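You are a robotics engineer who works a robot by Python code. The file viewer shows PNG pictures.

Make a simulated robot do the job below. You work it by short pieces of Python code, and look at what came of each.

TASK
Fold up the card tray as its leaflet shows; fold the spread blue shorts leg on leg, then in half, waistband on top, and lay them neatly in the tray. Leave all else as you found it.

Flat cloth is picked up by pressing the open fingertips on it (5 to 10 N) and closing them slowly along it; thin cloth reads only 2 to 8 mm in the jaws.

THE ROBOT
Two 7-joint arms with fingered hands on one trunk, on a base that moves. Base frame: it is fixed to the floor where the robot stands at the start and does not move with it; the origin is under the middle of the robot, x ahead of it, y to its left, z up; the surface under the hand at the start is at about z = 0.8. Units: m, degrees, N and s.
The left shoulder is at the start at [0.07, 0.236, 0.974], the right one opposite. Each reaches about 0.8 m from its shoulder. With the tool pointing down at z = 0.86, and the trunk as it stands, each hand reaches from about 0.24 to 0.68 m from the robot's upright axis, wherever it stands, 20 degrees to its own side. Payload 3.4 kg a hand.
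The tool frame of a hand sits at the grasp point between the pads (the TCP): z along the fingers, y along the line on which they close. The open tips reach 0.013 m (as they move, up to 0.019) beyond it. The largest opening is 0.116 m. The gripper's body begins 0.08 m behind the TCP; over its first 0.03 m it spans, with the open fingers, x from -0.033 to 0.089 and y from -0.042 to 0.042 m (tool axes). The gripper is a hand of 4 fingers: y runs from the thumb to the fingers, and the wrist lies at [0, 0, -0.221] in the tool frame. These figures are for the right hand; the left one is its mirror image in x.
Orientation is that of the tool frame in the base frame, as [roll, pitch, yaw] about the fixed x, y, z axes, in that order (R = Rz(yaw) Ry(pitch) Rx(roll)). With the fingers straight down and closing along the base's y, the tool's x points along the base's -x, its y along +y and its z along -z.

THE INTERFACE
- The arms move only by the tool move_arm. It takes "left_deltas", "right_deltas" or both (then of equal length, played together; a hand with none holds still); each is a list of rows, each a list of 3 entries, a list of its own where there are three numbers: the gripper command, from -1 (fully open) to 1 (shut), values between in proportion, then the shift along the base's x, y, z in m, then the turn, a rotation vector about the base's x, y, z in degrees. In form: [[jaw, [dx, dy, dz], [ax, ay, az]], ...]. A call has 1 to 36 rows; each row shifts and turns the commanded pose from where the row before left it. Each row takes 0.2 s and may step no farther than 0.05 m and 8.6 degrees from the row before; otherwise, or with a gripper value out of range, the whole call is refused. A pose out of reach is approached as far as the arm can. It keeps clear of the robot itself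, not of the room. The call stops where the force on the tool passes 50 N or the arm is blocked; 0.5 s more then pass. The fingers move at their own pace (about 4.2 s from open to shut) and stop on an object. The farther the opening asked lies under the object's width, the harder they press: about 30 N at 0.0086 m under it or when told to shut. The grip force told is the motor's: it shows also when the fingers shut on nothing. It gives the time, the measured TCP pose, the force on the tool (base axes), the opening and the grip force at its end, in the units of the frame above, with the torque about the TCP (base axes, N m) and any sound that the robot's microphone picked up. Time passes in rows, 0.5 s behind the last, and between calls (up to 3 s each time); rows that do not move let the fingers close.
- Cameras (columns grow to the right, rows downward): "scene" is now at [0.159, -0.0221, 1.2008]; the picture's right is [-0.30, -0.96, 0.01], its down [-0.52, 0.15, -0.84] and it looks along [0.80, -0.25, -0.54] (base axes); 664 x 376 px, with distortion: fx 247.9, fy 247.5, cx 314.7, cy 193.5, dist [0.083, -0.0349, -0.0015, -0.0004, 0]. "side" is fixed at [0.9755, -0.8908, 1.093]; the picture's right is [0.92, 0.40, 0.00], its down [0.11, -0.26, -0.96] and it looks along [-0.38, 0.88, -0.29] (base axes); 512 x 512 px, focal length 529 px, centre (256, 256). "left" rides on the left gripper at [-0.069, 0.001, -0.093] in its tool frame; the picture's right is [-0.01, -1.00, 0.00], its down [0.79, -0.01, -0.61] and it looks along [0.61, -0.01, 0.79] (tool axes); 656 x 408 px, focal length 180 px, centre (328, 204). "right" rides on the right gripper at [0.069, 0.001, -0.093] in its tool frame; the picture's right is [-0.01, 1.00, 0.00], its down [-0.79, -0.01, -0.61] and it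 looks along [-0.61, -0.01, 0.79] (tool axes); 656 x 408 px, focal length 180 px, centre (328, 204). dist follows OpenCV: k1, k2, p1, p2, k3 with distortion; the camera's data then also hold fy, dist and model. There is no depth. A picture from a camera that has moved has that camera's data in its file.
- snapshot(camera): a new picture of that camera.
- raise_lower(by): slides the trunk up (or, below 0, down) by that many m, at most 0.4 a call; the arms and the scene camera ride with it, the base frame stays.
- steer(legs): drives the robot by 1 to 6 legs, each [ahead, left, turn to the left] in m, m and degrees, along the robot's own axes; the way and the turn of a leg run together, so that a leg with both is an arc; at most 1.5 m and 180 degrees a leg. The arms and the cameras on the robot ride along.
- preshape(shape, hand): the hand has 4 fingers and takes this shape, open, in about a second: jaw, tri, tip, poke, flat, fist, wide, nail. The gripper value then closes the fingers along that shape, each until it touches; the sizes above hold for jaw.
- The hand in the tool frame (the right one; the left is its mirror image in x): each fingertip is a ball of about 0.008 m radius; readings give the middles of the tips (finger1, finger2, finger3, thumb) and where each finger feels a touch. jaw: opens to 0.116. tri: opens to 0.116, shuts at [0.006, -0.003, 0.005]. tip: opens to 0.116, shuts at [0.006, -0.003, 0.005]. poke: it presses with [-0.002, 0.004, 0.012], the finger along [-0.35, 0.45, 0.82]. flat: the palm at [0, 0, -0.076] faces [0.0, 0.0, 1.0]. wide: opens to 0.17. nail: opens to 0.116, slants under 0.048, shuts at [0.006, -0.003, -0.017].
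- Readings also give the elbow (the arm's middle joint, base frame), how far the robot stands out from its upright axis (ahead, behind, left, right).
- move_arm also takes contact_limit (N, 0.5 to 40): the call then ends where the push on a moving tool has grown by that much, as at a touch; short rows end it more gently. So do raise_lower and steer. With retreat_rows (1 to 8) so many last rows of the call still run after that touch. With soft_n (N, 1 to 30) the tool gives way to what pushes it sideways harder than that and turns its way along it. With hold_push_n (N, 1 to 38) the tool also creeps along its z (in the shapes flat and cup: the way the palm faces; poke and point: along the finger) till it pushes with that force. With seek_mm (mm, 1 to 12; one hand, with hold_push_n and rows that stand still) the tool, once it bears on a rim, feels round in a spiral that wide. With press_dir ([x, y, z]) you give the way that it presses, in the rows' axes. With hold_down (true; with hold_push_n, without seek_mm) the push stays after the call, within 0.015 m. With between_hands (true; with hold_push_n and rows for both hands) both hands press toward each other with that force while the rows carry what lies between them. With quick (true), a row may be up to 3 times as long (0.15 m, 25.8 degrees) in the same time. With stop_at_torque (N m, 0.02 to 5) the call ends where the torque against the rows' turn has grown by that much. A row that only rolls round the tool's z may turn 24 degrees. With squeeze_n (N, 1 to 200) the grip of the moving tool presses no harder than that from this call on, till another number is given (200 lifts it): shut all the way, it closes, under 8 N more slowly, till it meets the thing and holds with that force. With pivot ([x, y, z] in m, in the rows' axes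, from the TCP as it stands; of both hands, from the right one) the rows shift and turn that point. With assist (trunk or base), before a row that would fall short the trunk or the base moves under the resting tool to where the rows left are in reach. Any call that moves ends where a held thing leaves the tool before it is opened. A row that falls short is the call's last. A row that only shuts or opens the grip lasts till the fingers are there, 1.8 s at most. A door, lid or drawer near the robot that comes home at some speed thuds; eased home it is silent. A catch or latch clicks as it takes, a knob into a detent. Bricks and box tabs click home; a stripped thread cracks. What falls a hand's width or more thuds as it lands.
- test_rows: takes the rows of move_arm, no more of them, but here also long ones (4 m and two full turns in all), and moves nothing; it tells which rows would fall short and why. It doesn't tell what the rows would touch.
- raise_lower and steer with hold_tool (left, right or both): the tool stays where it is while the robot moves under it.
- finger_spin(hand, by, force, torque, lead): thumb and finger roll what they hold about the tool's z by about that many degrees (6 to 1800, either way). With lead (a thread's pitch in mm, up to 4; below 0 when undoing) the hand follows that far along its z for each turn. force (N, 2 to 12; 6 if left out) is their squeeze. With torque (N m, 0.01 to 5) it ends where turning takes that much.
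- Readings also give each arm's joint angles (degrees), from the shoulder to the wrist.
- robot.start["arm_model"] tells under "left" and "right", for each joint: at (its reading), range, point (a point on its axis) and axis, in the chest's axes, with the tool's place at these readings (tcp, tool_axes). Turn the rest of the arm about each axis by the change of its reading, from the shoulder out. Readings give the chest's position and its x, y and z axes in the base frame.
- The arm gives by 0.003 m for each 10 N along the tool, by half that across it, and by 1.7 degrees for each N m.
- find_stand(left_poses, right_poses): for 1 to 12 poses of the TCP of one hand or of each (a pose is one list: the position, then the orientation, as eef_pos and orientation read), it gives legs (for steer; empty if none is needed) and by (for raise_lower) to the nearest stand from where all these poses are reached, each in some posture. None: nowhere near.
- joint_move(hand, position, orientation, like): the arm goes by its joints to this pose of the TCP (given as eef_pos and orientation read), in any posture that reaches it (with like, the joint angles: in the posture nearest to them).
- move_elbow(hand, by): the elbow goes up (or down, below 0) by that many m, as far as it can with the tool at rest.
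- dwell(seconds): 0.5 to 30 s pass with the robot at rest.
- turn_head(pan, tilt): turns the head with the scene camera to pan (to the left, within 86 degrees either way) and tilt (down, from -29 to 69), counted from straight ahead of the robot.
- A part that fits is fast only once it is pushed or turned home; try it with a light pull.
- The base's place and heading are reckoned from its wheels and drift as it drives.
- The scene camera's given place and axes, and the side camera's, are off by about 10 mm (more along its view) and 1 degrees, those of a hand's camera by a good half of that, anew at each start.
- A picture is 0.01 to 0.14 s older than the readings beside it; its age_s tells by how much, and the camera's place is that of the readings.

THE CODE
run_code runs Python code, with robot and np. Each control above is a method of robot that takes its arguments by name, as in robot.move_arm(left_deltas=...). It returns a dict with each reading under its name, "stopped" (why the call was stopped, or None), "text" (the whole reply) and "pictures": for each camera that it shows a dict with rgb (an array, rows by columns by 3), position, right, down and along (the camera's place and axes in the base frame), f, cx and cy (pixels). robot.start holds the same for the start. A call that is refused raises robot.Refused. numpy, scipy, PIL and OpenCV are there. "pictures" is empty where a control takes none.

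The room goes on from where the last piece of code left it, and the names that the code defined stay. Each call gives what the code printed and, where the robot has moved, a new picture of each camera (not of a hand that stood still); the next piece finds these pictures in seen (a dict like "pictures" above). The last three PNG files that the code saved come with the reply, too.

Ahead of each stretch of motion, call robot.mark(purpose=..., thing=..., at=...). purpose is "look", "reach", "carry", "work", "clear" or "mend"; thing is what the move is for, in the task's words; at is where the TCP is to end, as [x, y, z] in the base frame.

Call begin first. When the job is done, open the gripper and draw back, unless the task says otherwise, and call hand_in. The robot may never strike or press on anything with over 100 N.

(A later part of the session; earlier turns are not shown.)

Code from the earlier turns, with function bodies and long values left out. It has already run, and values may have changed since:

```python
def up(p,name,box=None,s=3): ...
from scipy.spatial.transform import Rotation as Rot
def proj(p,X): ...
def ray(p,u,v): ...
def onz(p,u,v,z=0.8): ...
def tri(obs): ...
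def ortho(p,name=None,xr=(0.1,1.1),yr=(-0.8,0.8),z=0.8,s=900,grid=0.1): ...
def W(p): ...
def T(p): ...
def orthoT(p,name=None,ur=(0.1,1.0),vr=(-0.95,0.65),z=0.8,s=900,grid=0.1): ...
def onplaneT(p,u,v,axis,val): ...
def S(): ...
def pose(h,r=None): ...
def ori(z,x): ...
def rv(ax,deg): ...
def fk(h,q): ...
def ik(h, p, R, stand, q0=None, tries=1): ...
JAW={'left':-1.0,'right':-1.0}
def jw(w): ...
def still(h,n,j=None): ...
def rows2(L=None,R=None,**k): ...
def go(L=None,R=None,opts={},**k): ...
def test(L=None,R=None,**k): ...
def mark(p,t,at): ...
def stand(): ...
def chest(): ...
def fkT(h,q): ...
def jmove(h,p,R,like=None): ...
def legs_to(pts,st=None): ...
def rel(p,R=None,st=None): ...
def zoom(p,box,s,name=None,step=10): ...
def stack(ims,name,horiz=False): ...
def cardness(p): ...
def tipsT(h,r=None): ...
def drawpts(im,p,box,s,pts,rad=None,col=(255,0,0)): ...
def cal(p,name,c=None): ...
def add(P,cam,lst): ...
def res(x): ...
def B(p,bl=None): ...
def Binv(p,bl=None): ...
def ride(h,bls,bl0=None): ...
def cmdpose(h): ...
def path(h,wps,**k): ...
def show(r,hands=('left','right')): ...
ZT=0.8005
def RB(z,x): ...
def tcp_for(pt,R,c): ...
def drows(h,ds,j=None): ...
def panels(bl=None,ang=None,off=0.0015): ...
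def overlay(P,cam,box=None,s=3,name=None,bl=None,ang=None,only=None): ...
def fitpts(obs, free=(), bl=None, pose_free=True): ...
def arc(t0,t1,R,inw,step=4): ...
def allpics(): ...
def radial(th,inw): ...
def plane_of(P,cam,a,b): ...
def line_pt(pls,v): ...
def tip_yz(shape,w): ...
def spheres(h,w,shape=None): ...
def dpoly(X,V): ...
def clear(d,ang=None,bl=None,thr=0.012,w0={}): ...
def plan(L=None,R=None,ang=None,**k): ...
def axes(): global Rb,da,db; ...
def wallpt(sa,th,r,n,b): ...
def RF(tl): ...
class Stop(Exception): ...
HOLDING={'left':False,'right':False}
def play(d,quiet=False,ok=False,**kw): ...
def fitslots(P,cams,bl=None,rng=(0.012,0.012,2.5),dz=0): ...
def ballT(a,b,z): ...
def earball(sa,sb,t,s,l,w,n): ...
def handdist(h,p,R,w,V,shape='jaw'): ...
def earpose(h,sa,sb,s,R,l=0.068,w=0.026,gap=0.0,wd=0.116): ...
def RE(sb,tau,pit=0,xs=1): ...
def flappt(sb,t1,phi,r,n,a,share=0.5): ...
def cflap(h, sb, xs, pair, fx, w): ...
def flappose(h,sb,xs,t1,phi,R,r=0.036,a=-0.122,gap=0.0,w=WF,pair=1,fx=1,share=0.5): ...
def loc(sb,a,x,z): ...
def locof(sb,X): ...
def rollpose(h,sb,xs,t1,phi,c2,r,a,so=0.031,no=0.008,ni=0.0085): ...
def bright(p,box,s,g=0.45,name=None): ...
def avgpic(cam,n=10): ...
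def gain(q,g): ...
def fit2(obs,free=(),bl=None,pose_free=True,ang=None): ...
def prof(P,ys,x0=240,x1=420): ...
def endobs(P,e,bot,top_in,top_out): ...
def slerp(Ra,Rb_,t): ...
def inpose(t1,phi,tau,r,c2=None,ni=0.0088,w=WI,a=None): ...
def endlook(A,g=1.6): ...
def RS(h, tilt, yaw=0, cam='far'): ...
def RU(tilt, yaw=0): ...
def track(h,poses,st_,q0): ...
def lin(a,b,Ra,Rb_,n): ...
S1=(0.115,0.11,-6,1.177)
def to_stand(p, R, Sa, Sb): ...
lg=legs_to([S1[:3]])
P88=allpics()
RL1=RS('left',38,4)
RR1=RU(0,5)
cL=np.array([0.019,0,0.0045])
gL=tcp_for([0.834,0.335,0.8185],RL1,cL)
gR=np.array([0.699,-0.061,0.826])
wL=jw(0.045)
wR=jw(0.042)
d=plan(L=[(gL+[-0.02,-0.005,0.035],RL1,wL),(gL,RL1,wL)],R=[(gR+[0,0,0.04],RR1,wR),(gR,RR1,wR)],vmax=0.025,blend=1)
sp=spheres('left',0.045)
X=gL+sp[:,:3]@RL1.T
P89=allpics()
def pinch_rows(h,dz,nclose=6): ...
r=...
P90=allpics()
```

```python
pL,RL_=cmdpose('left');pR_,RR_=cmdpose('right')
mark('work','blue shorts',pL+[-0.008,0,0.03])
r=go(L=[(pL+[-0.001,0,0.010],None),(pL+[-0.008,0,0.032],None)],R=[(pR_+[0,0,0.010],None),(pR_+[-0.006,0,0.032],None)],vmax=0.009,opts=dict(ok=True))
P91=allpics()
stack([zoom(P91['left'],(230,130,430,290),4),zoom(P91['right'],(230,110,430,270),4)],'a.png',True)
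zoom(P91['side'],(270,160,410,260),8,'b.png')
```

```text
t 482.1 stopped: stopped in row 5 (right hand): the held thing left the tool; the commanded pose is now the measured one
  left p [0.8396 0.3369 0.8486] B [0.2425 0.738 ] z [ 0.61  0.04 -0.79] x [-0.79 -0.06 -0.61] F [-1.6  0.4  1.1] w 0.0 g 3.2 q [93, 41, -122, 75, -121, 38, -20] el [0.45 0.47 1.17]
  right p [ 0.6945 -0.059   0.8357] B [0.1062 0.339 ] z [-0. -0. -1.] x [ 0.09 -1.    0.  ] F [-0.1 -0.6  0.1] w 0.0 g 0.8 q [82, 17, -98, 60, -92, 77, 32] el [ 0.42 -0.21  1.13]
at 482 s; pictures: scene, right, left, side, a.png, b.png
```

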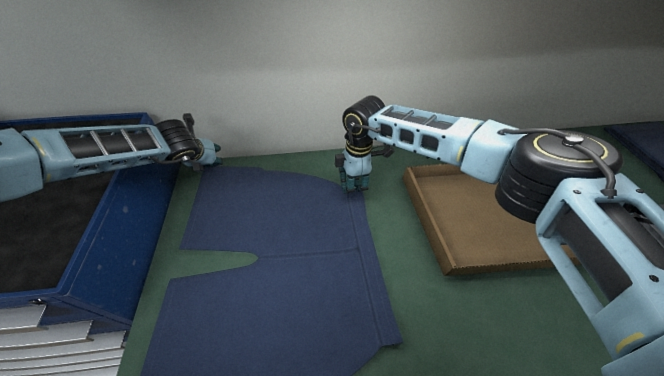

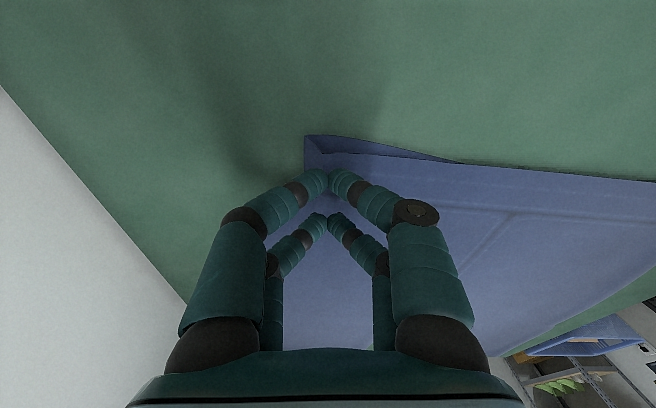

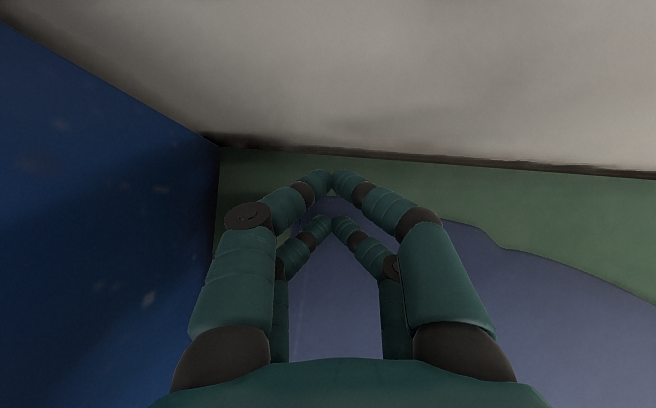

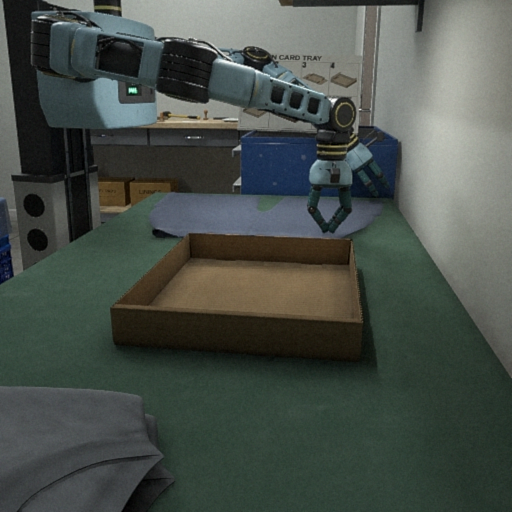

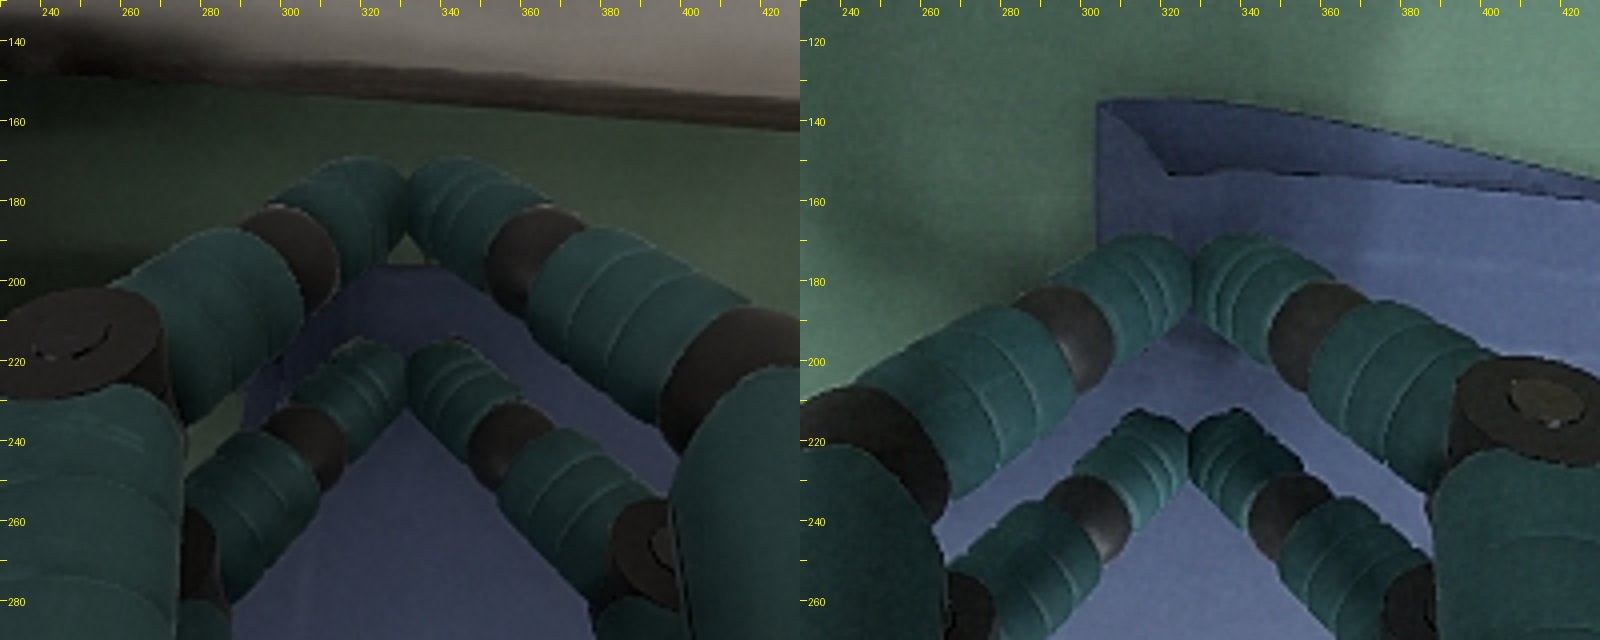

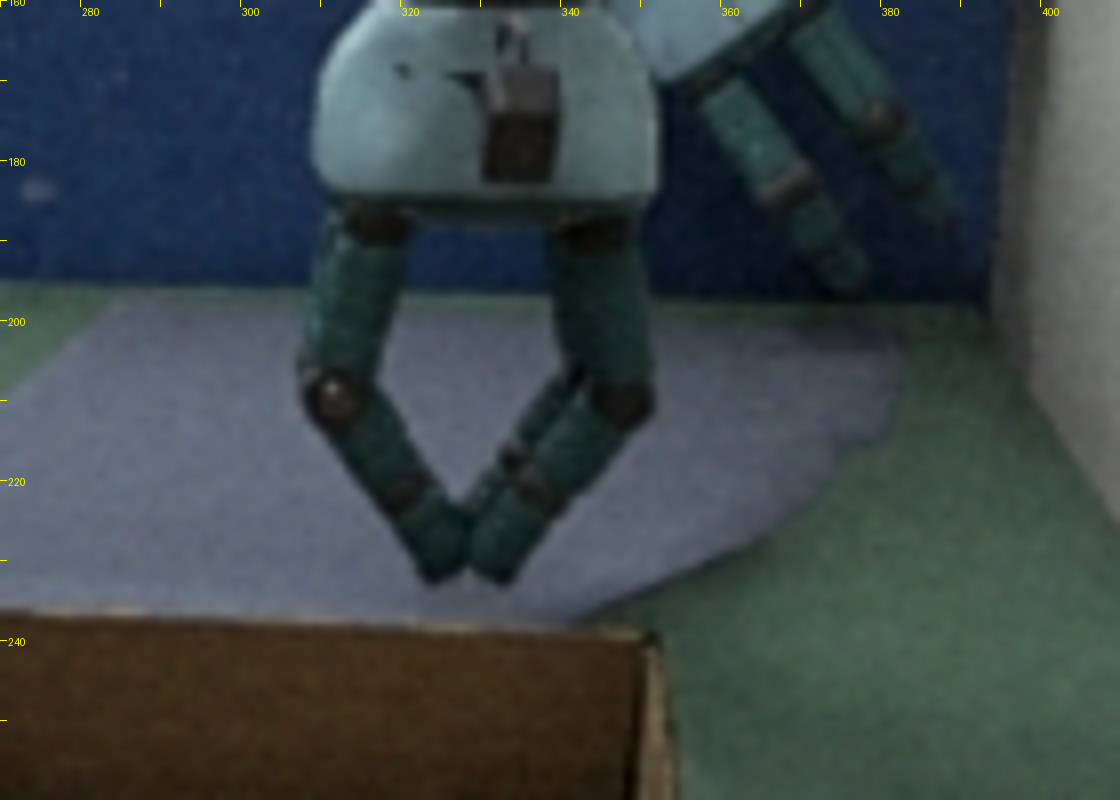

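```python
orthoT(cal(P91['scene'],'scene'),'a.png',ur=(0.25,0.95),vr=(-0.2,0.5),z=0.803,s=1400,grid=0.05)
cr=cal(P91['right'],'right');cl=cal(P91['left'],'left')
print('waist corner',onplaneT(cr,305,136,2,0.803),onplaneT(cr,322,153,2,0.808),'hem edge',onplaneT(cl,290,228,2,0.803),'side',onplaneT(cl,331,196,2,0.803))
def RUL(tilt,side=-1,yaw=0):
    t=np.radians(tilt);return rv([0,0,1],yaw)@ori([np.sin(t),0,-np.cos(t)],[0,-side,0])
for s_ in [(0.118,0.107,-6.4,1.176),(0.16,0.11,-11,1.176),(0.17,0.11,-8,1.176),(0.16,0.11,-11,1.12)]:
    print(s_,[ik('left',[u_,0.345,0.815],RUL(0),s_,[85,10,-100,40,-90,75,-130])[:2] for u_ in (0.775,0.805)],ik('right',[0.68,-0.06,0.815],RU(0),s_)[:2])
```

```text
waist corner [ 0.7114 -0.0942  0.803 ] [ 0.6993 -0.0852  0.808 ] hem edge [0.8201 0.3733 0.803 ] side [0.8511 0.3388 0.803 ]
(0.118, 0.107, -6.4, 1.176) [(np.float64(0.0), array([  77.,   21.,  -97.,   27.,  -85.,   74., -168.])), (np.float64(16.8), array([  76.,   16.,  -91.,   17.,  -90.,   73., -172.]))] (np.float64(0.0), array([ 79.,  15., -99.,  55., -93.,  75.,  35.]))
(0.16, 0.11, -11, 1.176) [(np.float64(0.0), array([  80.,   46., -102.,   65.,  -88.,   70., -150.])), (np.float64(0.0), array([  79.,   39., -100.,   51.,  -86.,   72., -157.]))] (np.float64(0.0), array([  79.,   15., -100.,   66.,  -94.,   75.,   41.]))
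(0.17, 0.11, -8, 1.176) [(np.float64(0.0), array([  81.,   42., -102.,   65.,  -88.,   71., -149.])), (np.float64(0.0), array([  79.,   35., -100.,   50.,  -86.,   72., -157.]))] (np.float64(0.0), array([  79.,   23., -100.,   75.,  -96.,   74.,   45.]))
(0.16, 0.11, -11, 1.12) [(np.float64(0.0), array([  86.,   49., -101.,   71.,  -87.,   77., -148.])), (np.float64(0.0), array([  85.,   42.,  -99.,   57.,  -86.,   78., -154.]))] (np.float64(0.0), array([ 84.,  18., -97.,  71., -92.,  80.,  42.]))
at 482 s; pictures: a.png
```

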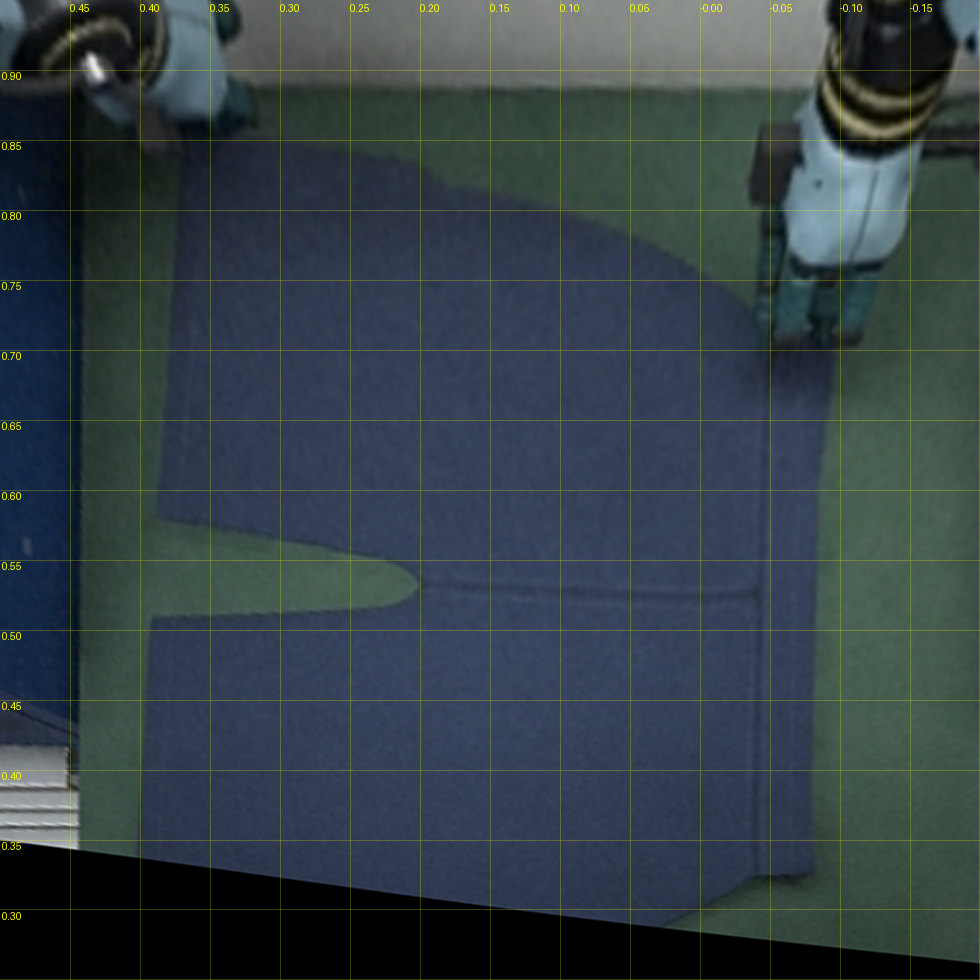

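```python
HOLDING.update(left=False,right=False)
S1b=(0.158,0.11,-9,1.176)
RL1=RU(0,-4);RR1=RU(0,3)
gL=np.array([0.774,0.334,0.815]);gR=np.array([0.640,-0.060,0.815])
pl,Rl=to_stand(gL+[0,-0.01,0.035],RL1,S1b,stand());pr,Rr=to_stand(gR+[0,0,0.03],RR1,S1b,stand())
p,R=cmdpose('left')
d=plan(L=[(p+[-0.04,-0.015,0.012],slerp(R,Rl,0.25),-1),(pl,Rl,-1)],R=[(pr,Rr,-1)],vmax=0.03,n=15)
# clearance of the left hand from wall and cabinet along the way
pp_,RR_=p.copy(),R.copy();mn=[9,9,9]
for i,(j,dp,dr) in enumerate(d['left_deltas']):
    pp_=pp_+T(dp);RR_=Rot.from_rotvec(np.radians(T(dr))).as_matrix()@RR_;sp=spheres('left',min(0.116,0.0056*(i+1)));X=pp_+sp[:,:3]@RR_.T
    mn=np.minimum(mn,[0.886-(X[:,0]+sp[:,3]).max(),0.439-(X[:,1]+sp[:,3]).max(),(X[:,2]-sp[:,3]).min()-ZT])
print(mn,pl,pr)
```

```text
15 rows: ['every row is in reach']
[ 0.0247 -0.0016  0.0267] [0.7241 0.3487 0.85  ] [ 0.6077 -0.041   0.845 ]
at 482 s; pictures: scene, side
```

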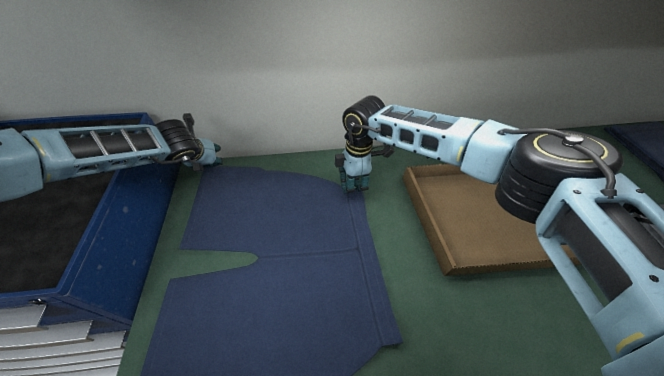

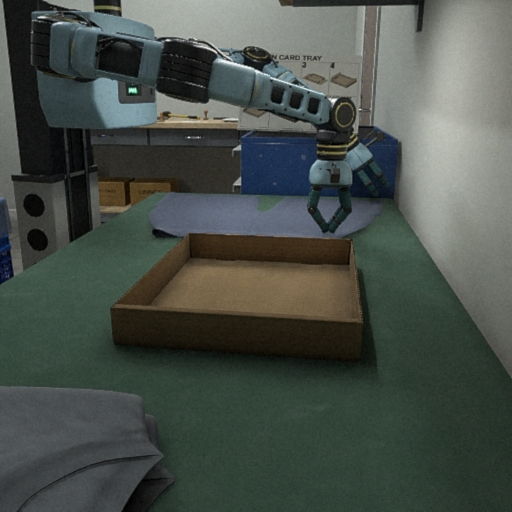

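```python
st=stand();S1b=(st[0]+0.04,st[1]-0.003,st[2],st[3])
pl,Rl=to_stand(gL+[0,-0.015,0.035],RL1,S1b,st);pr,Rr=to_stand(gR+[0,0,0.03],RR1,S1b,st)
p,R=cmdpose('left')
d=plan(L=[(p+[-0.04,-0.015,0.012],slerp(R,Rl,0.25),-1),(pl,Rl,-1)],R=[(pr,Rr,-1)],vmax=0.03,n=15)
def roomgap(h,d,w0=None):
    pp_,RR_=cmdpose(h);mn=[9,9,9];w=S()[h+'_grip_width'] if w0 is None else w0
    for j,dp,dr in d[h+'_deltas']:
        pp_=pp_+T(dp);RR_=Rot.from_rotvec(np.radians(T(dr))).as_matrix()@RR_;w+=np.clip((1-j)*0.058-w,-.0056,.0056);sp=spheres(h,w);X=pp_+sp[:,:3]@RR_.T;rr_=sp[:,3]
        cab=np.linalg.norm(np.maximum(0,np.stack([0.39-X[:,0],0.439-X[:,1],X[:,2]-0.975],1)),axis=1)-rr_
        mn=np.minimum(mn,[0.886-(X[:,0]+rr_).max(),cab.min(),(X[:,2]-rr_).min()-ZT])
    return np.round(mn,3)
print(roomgap('left',d))
mark('mend','blue shorts',gL+[0,-0.015,0.035])
r=play(d,squeeze_n=200)
r=robot.steer(legs=legs_to([S1b[:3]]));show(r);print(stand())
P92=allpics()
orthoT(cal(P92['left'],'left'),'b.png',ur=(0.66,0.92),vr=(0.2,0.45),z=0.803,s=3400,grid=0.02)
orthoT(cal(P92['right'],'right'),'c.png',ur=(0.53,0.79),vr=(-0.15,0.10),z=0.804,s=3400,grid=0.02)
```

```text
15 rows: ['every row is in reach']
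[0.025 0.025 0.027]
t 485.9 stopped: None
  left p [0.7325 0.3217 0.8508] B [0.1357 0.7205] z [-0.  0. -1.] x [-0.07 -1.   -0.  ] F [ 0.3 -0.5  0.6] w 0.1149 g 0.1 q [89, 40, -107, 69, -85, 73, 31] el [0.46 0.47 1.16]
  right p [ 0.5999 -0.0568  0.8455] B [0.0116 0.3392] z [ 0.  0. -1.] x [ 0.05 -1.   -0.  ] F [0.6 0.2 0.4] w 0.1153 g 0.1 q [84, 33, -100, 94, -97, 77, 53] el [ 0.39 -0.28  1.14]
t 487.8 stopped: None
  left p [0.774  0.3171 0.8506] B [0.1774 0.7169] z [-0.  0. -1.] x [-0.07 -1.   -0.  ] F [0.2 0.1 0.6] w 0.1149 g 0.1 q [89, 40, -107, 69, -85, 73, 31] el [0.5  0.46 1.16]
  right p [ 0.6404 -0.0615  0.8454] B [0.0522 0.3353] z [ 0.  0. -1.] x [ 0.05 -1.   -0.  ] F [ 0.8 -0.6  0.5] w 0.1153 g 0.1 q [84, 33, -100, 94, -97, 77, 53] el [ 0.43 -0.29  1.14]
(np.float64(0.15706579798063244), np.float64(0.10569685475314372), np.float64(-6.300000000000001), 1.176)
at 488 s; pictures: scene, right, left, side, b.png, c.png
```

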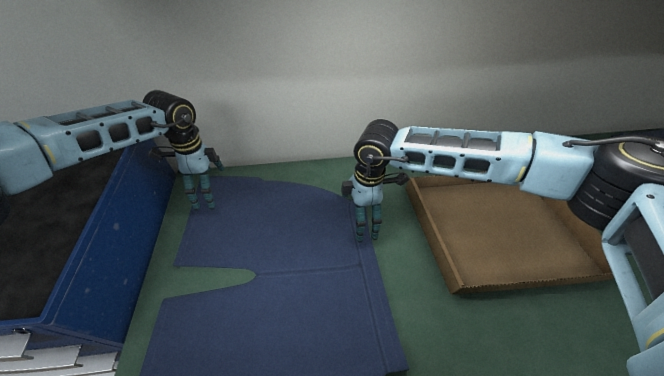

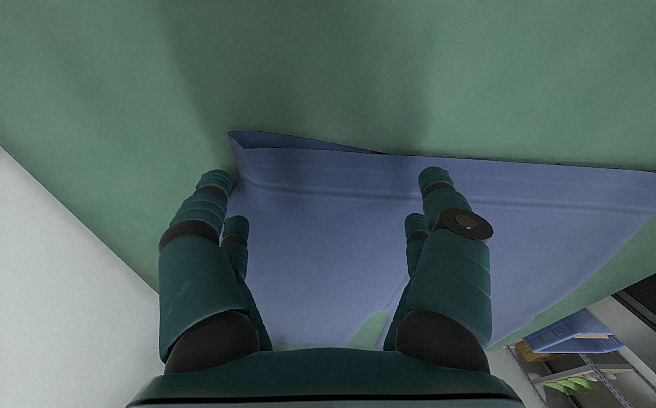

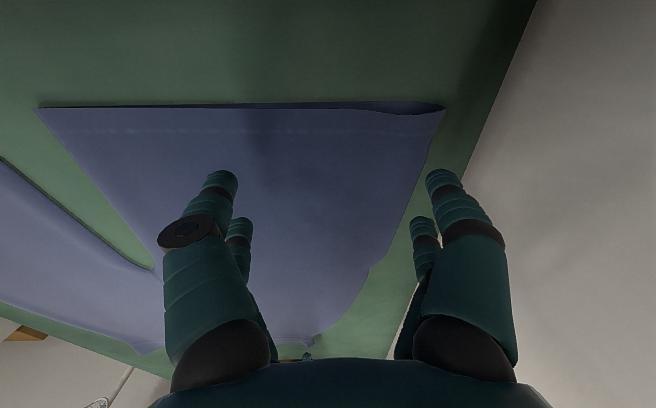

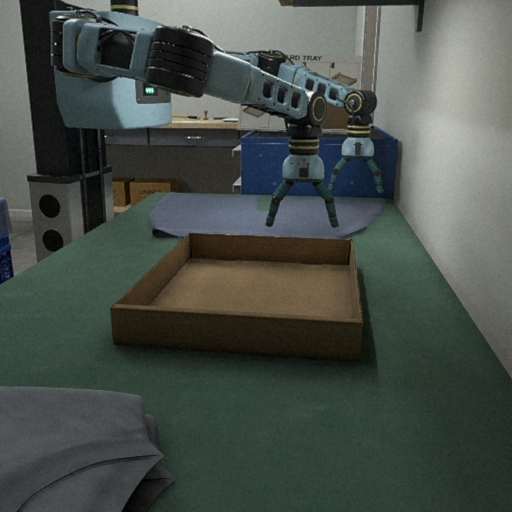

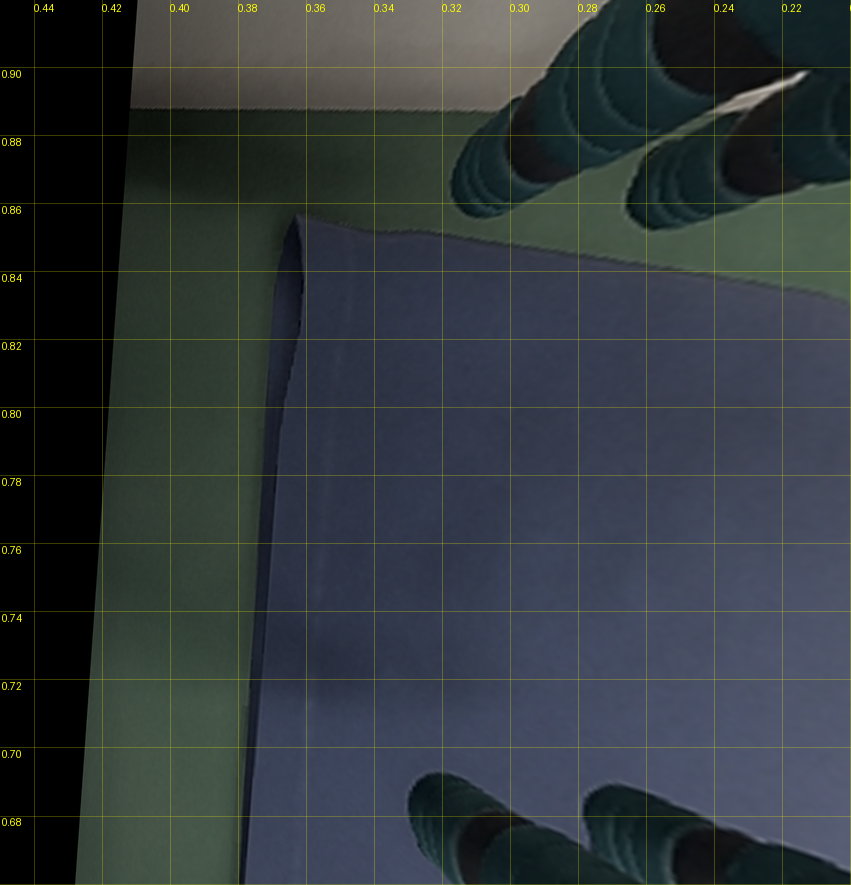

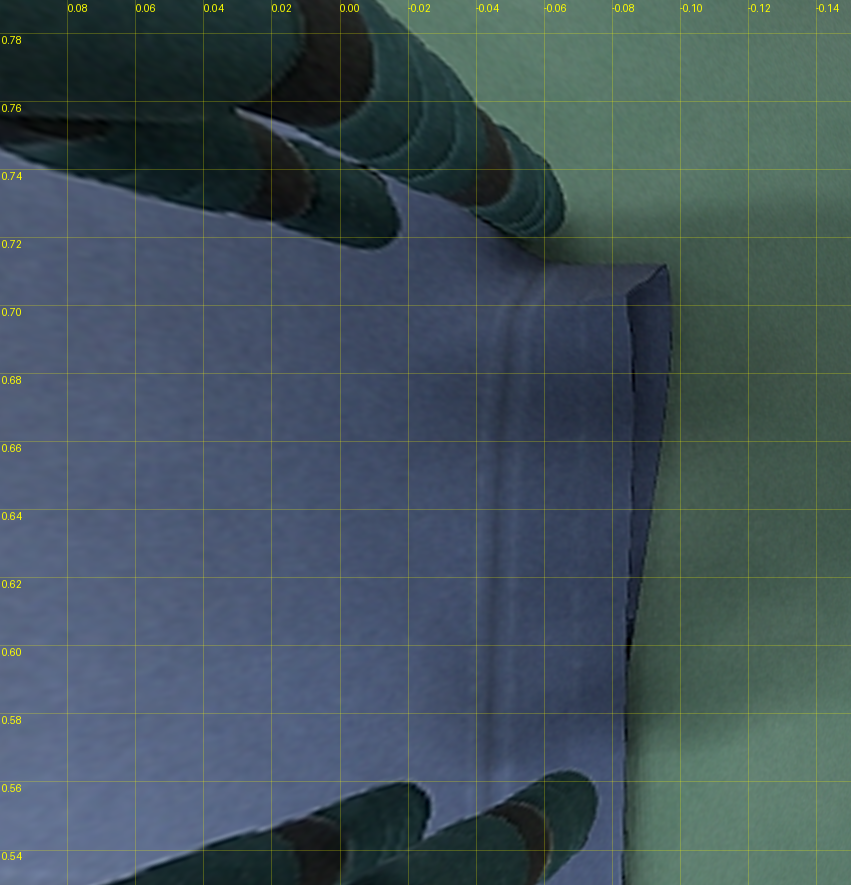

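```python
gL=np.array([0.774,0.332,0.8185]);gR=np.array([0.635,-0.060,0.8185])
mark('reach','blue shorts',gL)
r=go(L=[(gL+[0,0,0.012],RL1),(gL,RL1)],R=[(gR+[0,0,0.012],RR1),(gR,RR1)],vmax=0.015)
def gather(h,R,w0,w1,n,k=-1.0):
    # close from w0 to w1; k=-1 keeps the near pair still, +1 the far pair
    e=R[:,1]*np.sign(R[0,1]);dy=0.51*(w0-w1)/n
    return [[jw(w0+(w1-w0)*(i+1)/n),W(k*dy*e).tolist(),[0,0,0]] for i in range(n)]
mark('work','blue shorts',gL+[-0.02,0,-0.005])
d={h+'_deltas':drows(h,[[0,0,-0.002],[0,0,-0.002]])+still(h,4)+gather(h,R,0.116,0.076,10) for h,R in(('left',RL1),('right',RR1))}
r=play(d,ok=True,hold_push_n=9,press_dir=[0,0,-1])
P93=allpics()
print(np.round(tipsT('left'),3),np.round(tipsT('right'),3))
stack([bright(P93['left'],(170,100,490,290),4,0.7),zoom(P93['right'],(170,100,490,290),4)],'a.png')
zoom(P93['side'],(240,160,410,250),8,'b.png')
```

```text
t 489.0 stopped: None
  left p [0.7739 0.3319 0.8189] B [0.1769 0.7317] z [ 0. -0. -1.] x [-0.07 -1.    0.  ] F [ 0.1 -0.3  1. ] w 0.1149 g 0.1 q [86, 40, -107, 67, -86, 69, 29] el [0.5  0.46 1.15]
  right p [ 0.6349 -0.0601  0.8191] B [0.0466 0.3366] z [ 0.  0. -1.] x [ 0.05 -1.   -0.  ] F [ 0.5 -0.1  0.2] w 0.1153 g 0.0 q [81, 32, -101, 93, -100, 74, 54] el [ 0.43 -0.29  1.13]
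t 492.8 stopped: None
  left p [0.7526 0.3329 0.8147] B [0.1556 0.7322] z [ 0. -0. -1.] x [-0.07 -1.    0.  ] F [-0.6 -0.6  1.6] w 0.0398 g 12.4 q [86, 44, -108, 74, -88, 68, 32] el [0.49 0.48 1.15]
  right p [ 0.6133 -0.061   0.8146] B [0.025  0.3353] z [ 0.  0. -1.] x [ 0.05 -1.   -0.  ] F [1.4 1.  0.9] w 0.0306 g 11.8 q [80, 35, -102, 98, -102, 74, 57] el [ 0.42 -0.3   1.13]
[[0.731 0.354 0.812]
 [0.728 0.316 0.812]
 [0.773 0.312 0.812]
 [0.781 0.349 0.812]] [[ 0.612 -0.08   0.821]
 [ 0.603 -0.042  0.816]
 [ 0.621 -0.041  0.817]
 [ 0.634 -0.079  0.814]]
at 494 s; pictures: scene, right, left, side, a.png, b.png
```

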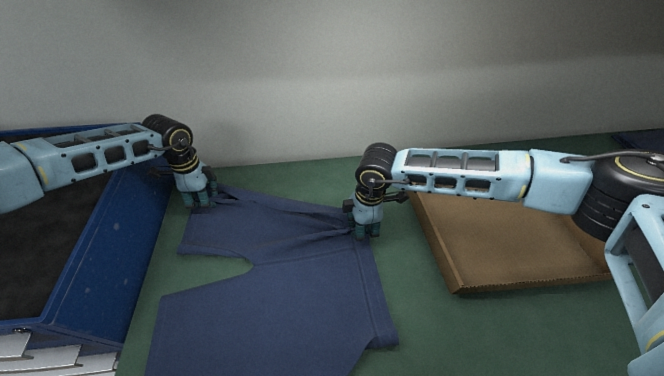

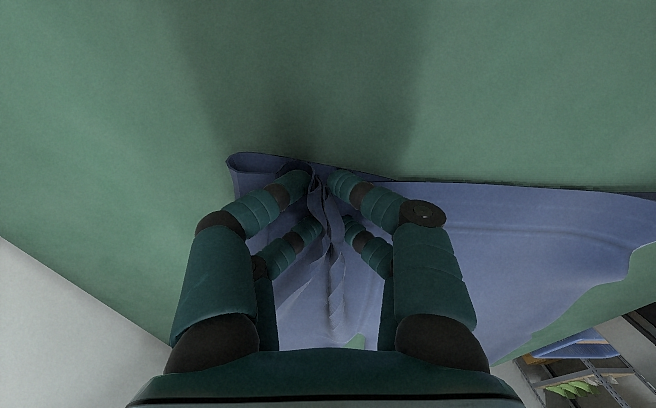

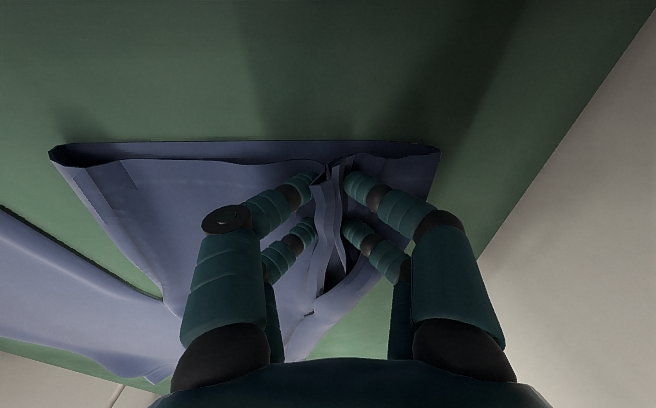

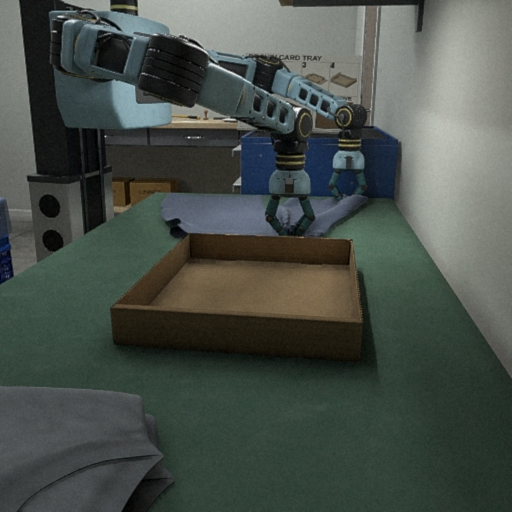

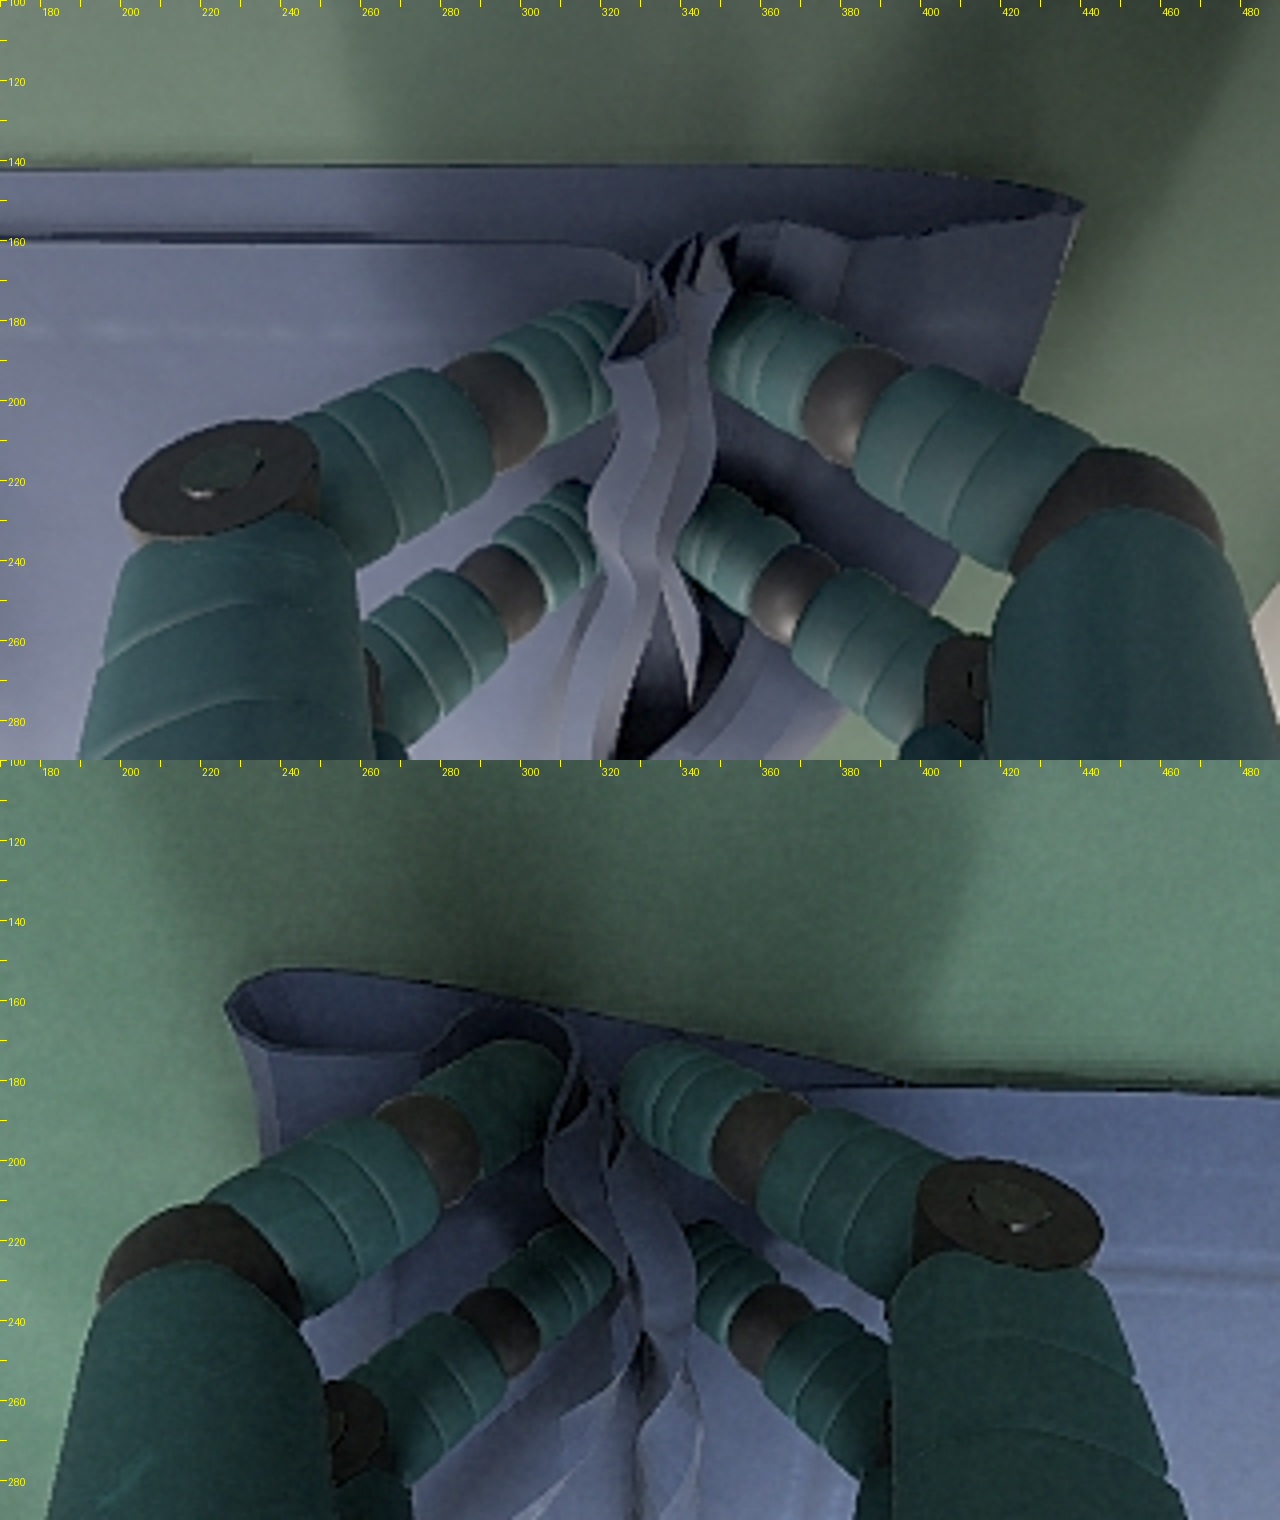

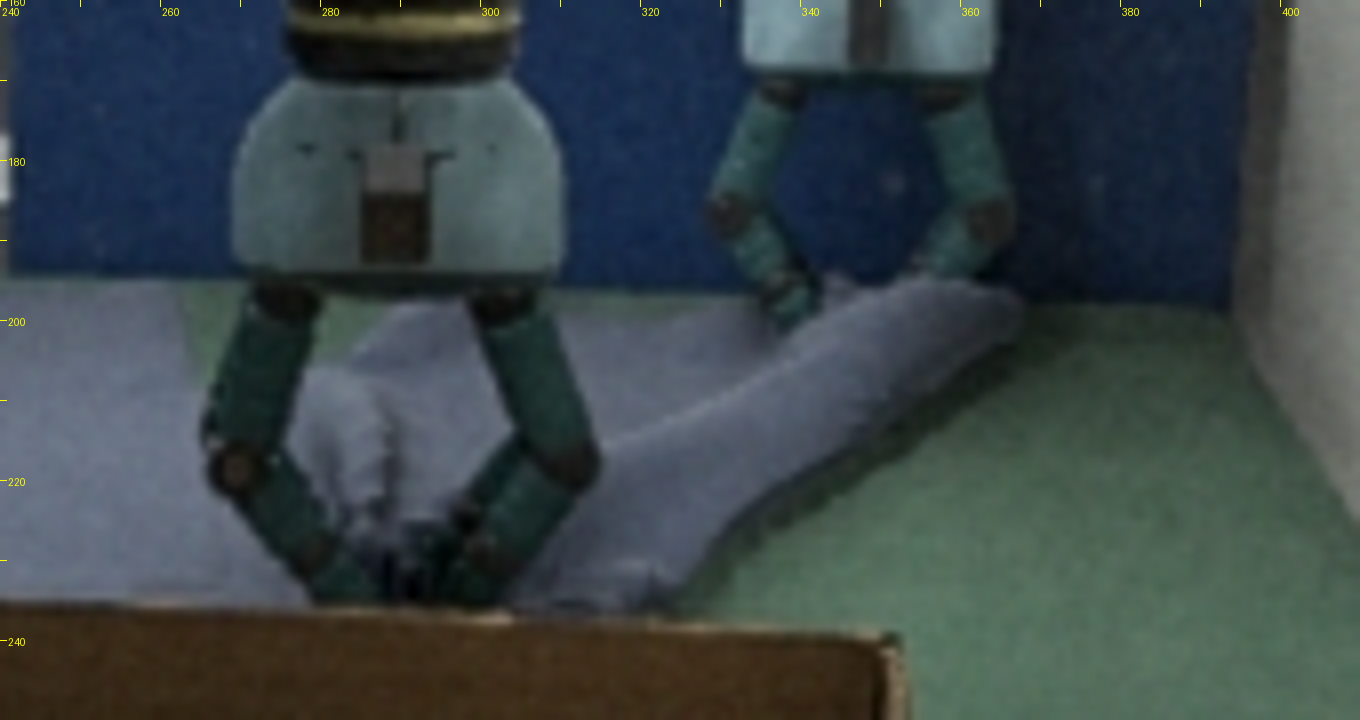

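```python
mark('look','blue shorts',pose('left')[0])
r=robot.turn_head(pan=4,tilt=68);show(r)
P94=allpics()
orthoT(cal(P94['scene'],'scene'),'a.png',ur=(0.15,0.92),vr=(-0.2,0.5),z=0.803,s=1400,grid=0.05)
qs=avgpic('scene',8);zoom(gain(qs,1.6),(110,90,470,376),3.4,'b.png')
```

```text
t 494.9 stopped: None
  left p [0.7532 0.3328 0.8149] B [0.1562 0.7321] z [ 0.01 -0.   -1.  ] x [-0.07 -1.    0.  ] F [0.5 0.  4.3] w 0.0187 g 1.2 q [86, 44, -108, 74, -88, 68, 32] el [0.49 0.48 1.15]
  right p [ 0.6136 -0.0611  0.8158] B [0.0253 0.3352] z [ 0.  0. -1.] x [ 0.05 -1.   -0.  ] F [0.5 0.8 5.6] w 0.0173 g 1.2 q [81, 35, -102, 98, -102, 74, 57] el [ 0.42 -0.3   1.13]
at 495 s; pictures: scene, side, a.png, b.png
```

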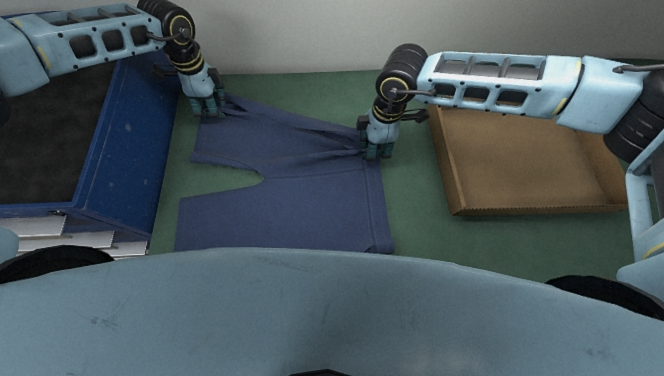

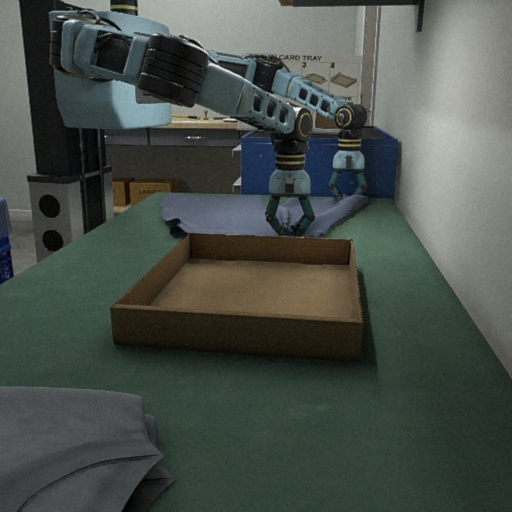

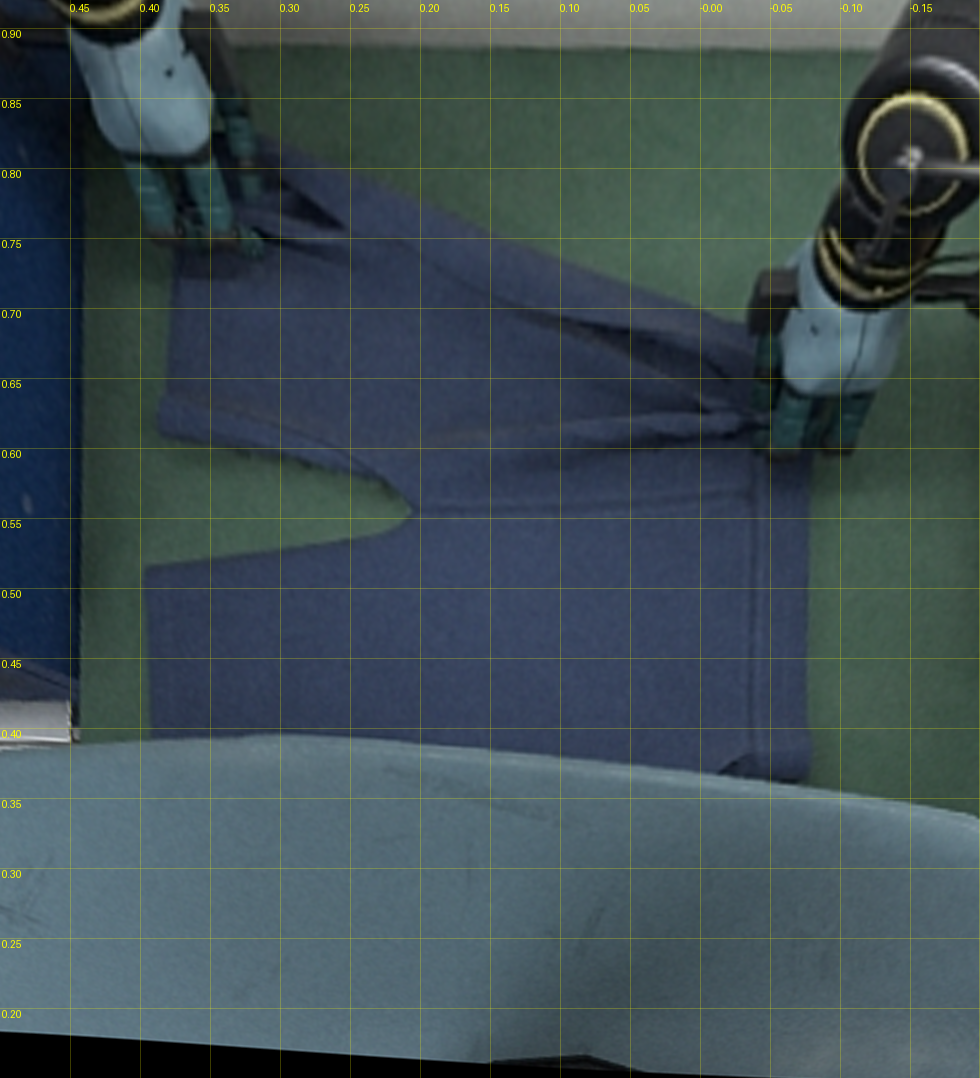

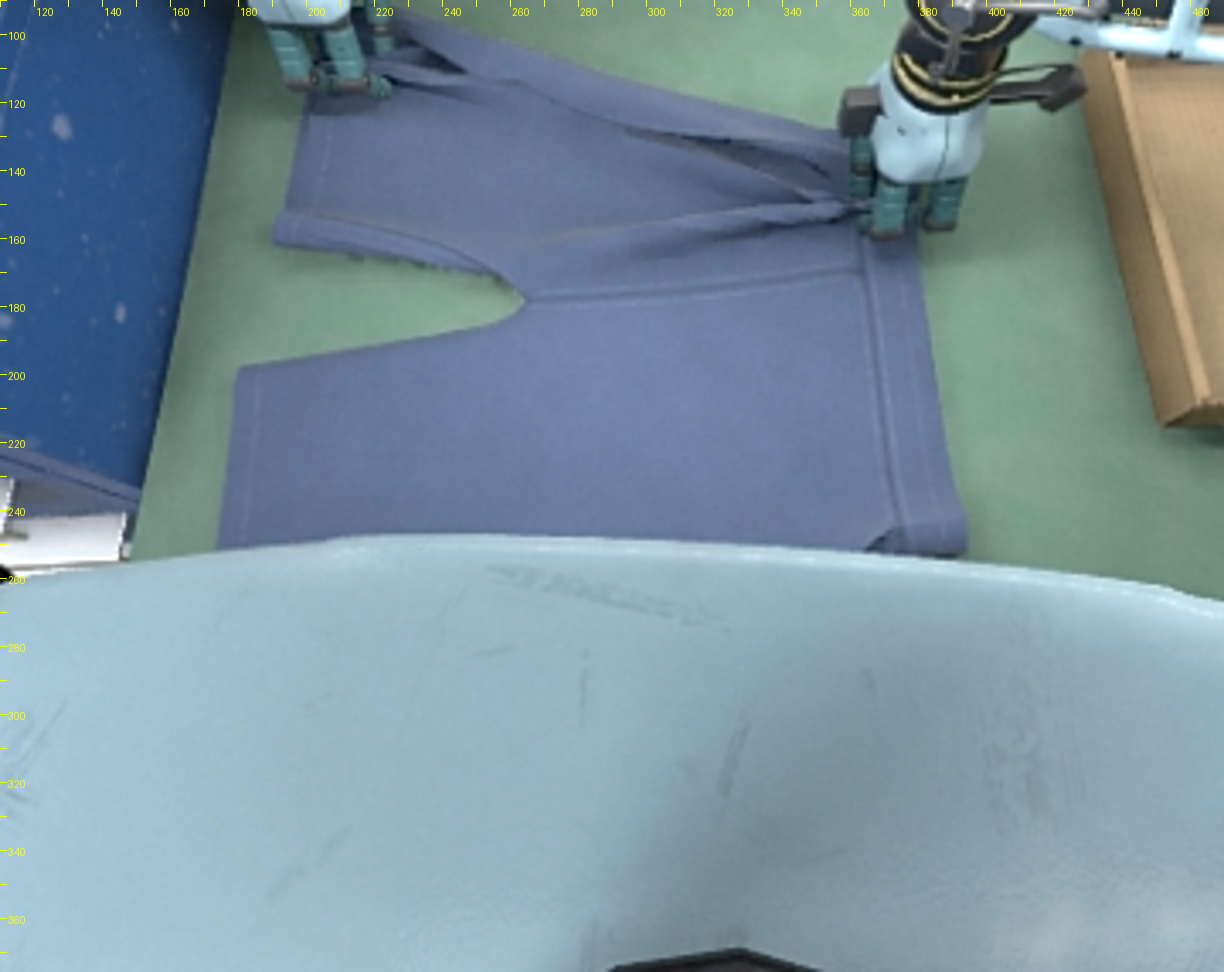

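```python
HOLDING.update(left=False,right=False)
mark('mend','blue shorts',pose('left')[0]+[0,-0.01,0.06])
ds=[[0,0,0.002],[0,0,0.002],[0,0,0.006],[0,0,0.014],[0,0,0.018],[0,0,0.014],[0,0,0.008]]
r=play({'left_deltas':drows('left',ds,-1),'right_deltas':drows('right',ds,-1)})
P95=allpics()
qs=avgpic('scene',8);zoom(gain(qs,1.6),(150,60,430,270),4.5,'b.png')
ql=avgpic('left',6);qr=avgpic('right',6)
stack([zoom(gain(ql,1.6),(60,60,520,330),2.8),zoom(gain(qr,1.3),(150,80,656,330),2.6)],'a.png')
zoom(gain(avgpic('side',6),1.3),(140,170,410,250),5,'c.png')
```

```text
t 496.8 stopped: None
  left p [0.7534 0.3327 0.8772] B [0.1564 0.7319] z [ 0.01 -0.   -1.  ] x [-0.07 -1.    0.  ] F [ 0.2 -0.4 -0.3] w 0.1159 g 0.1 q [92, 47, -106, 79, -87, 76, 34] el [0.48 0.49 1.18]
  right p [ 0.6138 -0.061   0.8782] B [0.0255 0.3353] z [ 0.  0. -1.] x [ 0.05 -1.   -0.  ] F [ 0.1 -0.1  0.3] w 0.1156 g 0.1 q [86, 37, -98, 103, -96, 81, 57] el [ 0.42 -0.3   1.16]
at 497 s; pictures: scene, right, left, side, b.png, a.png, c.png
```

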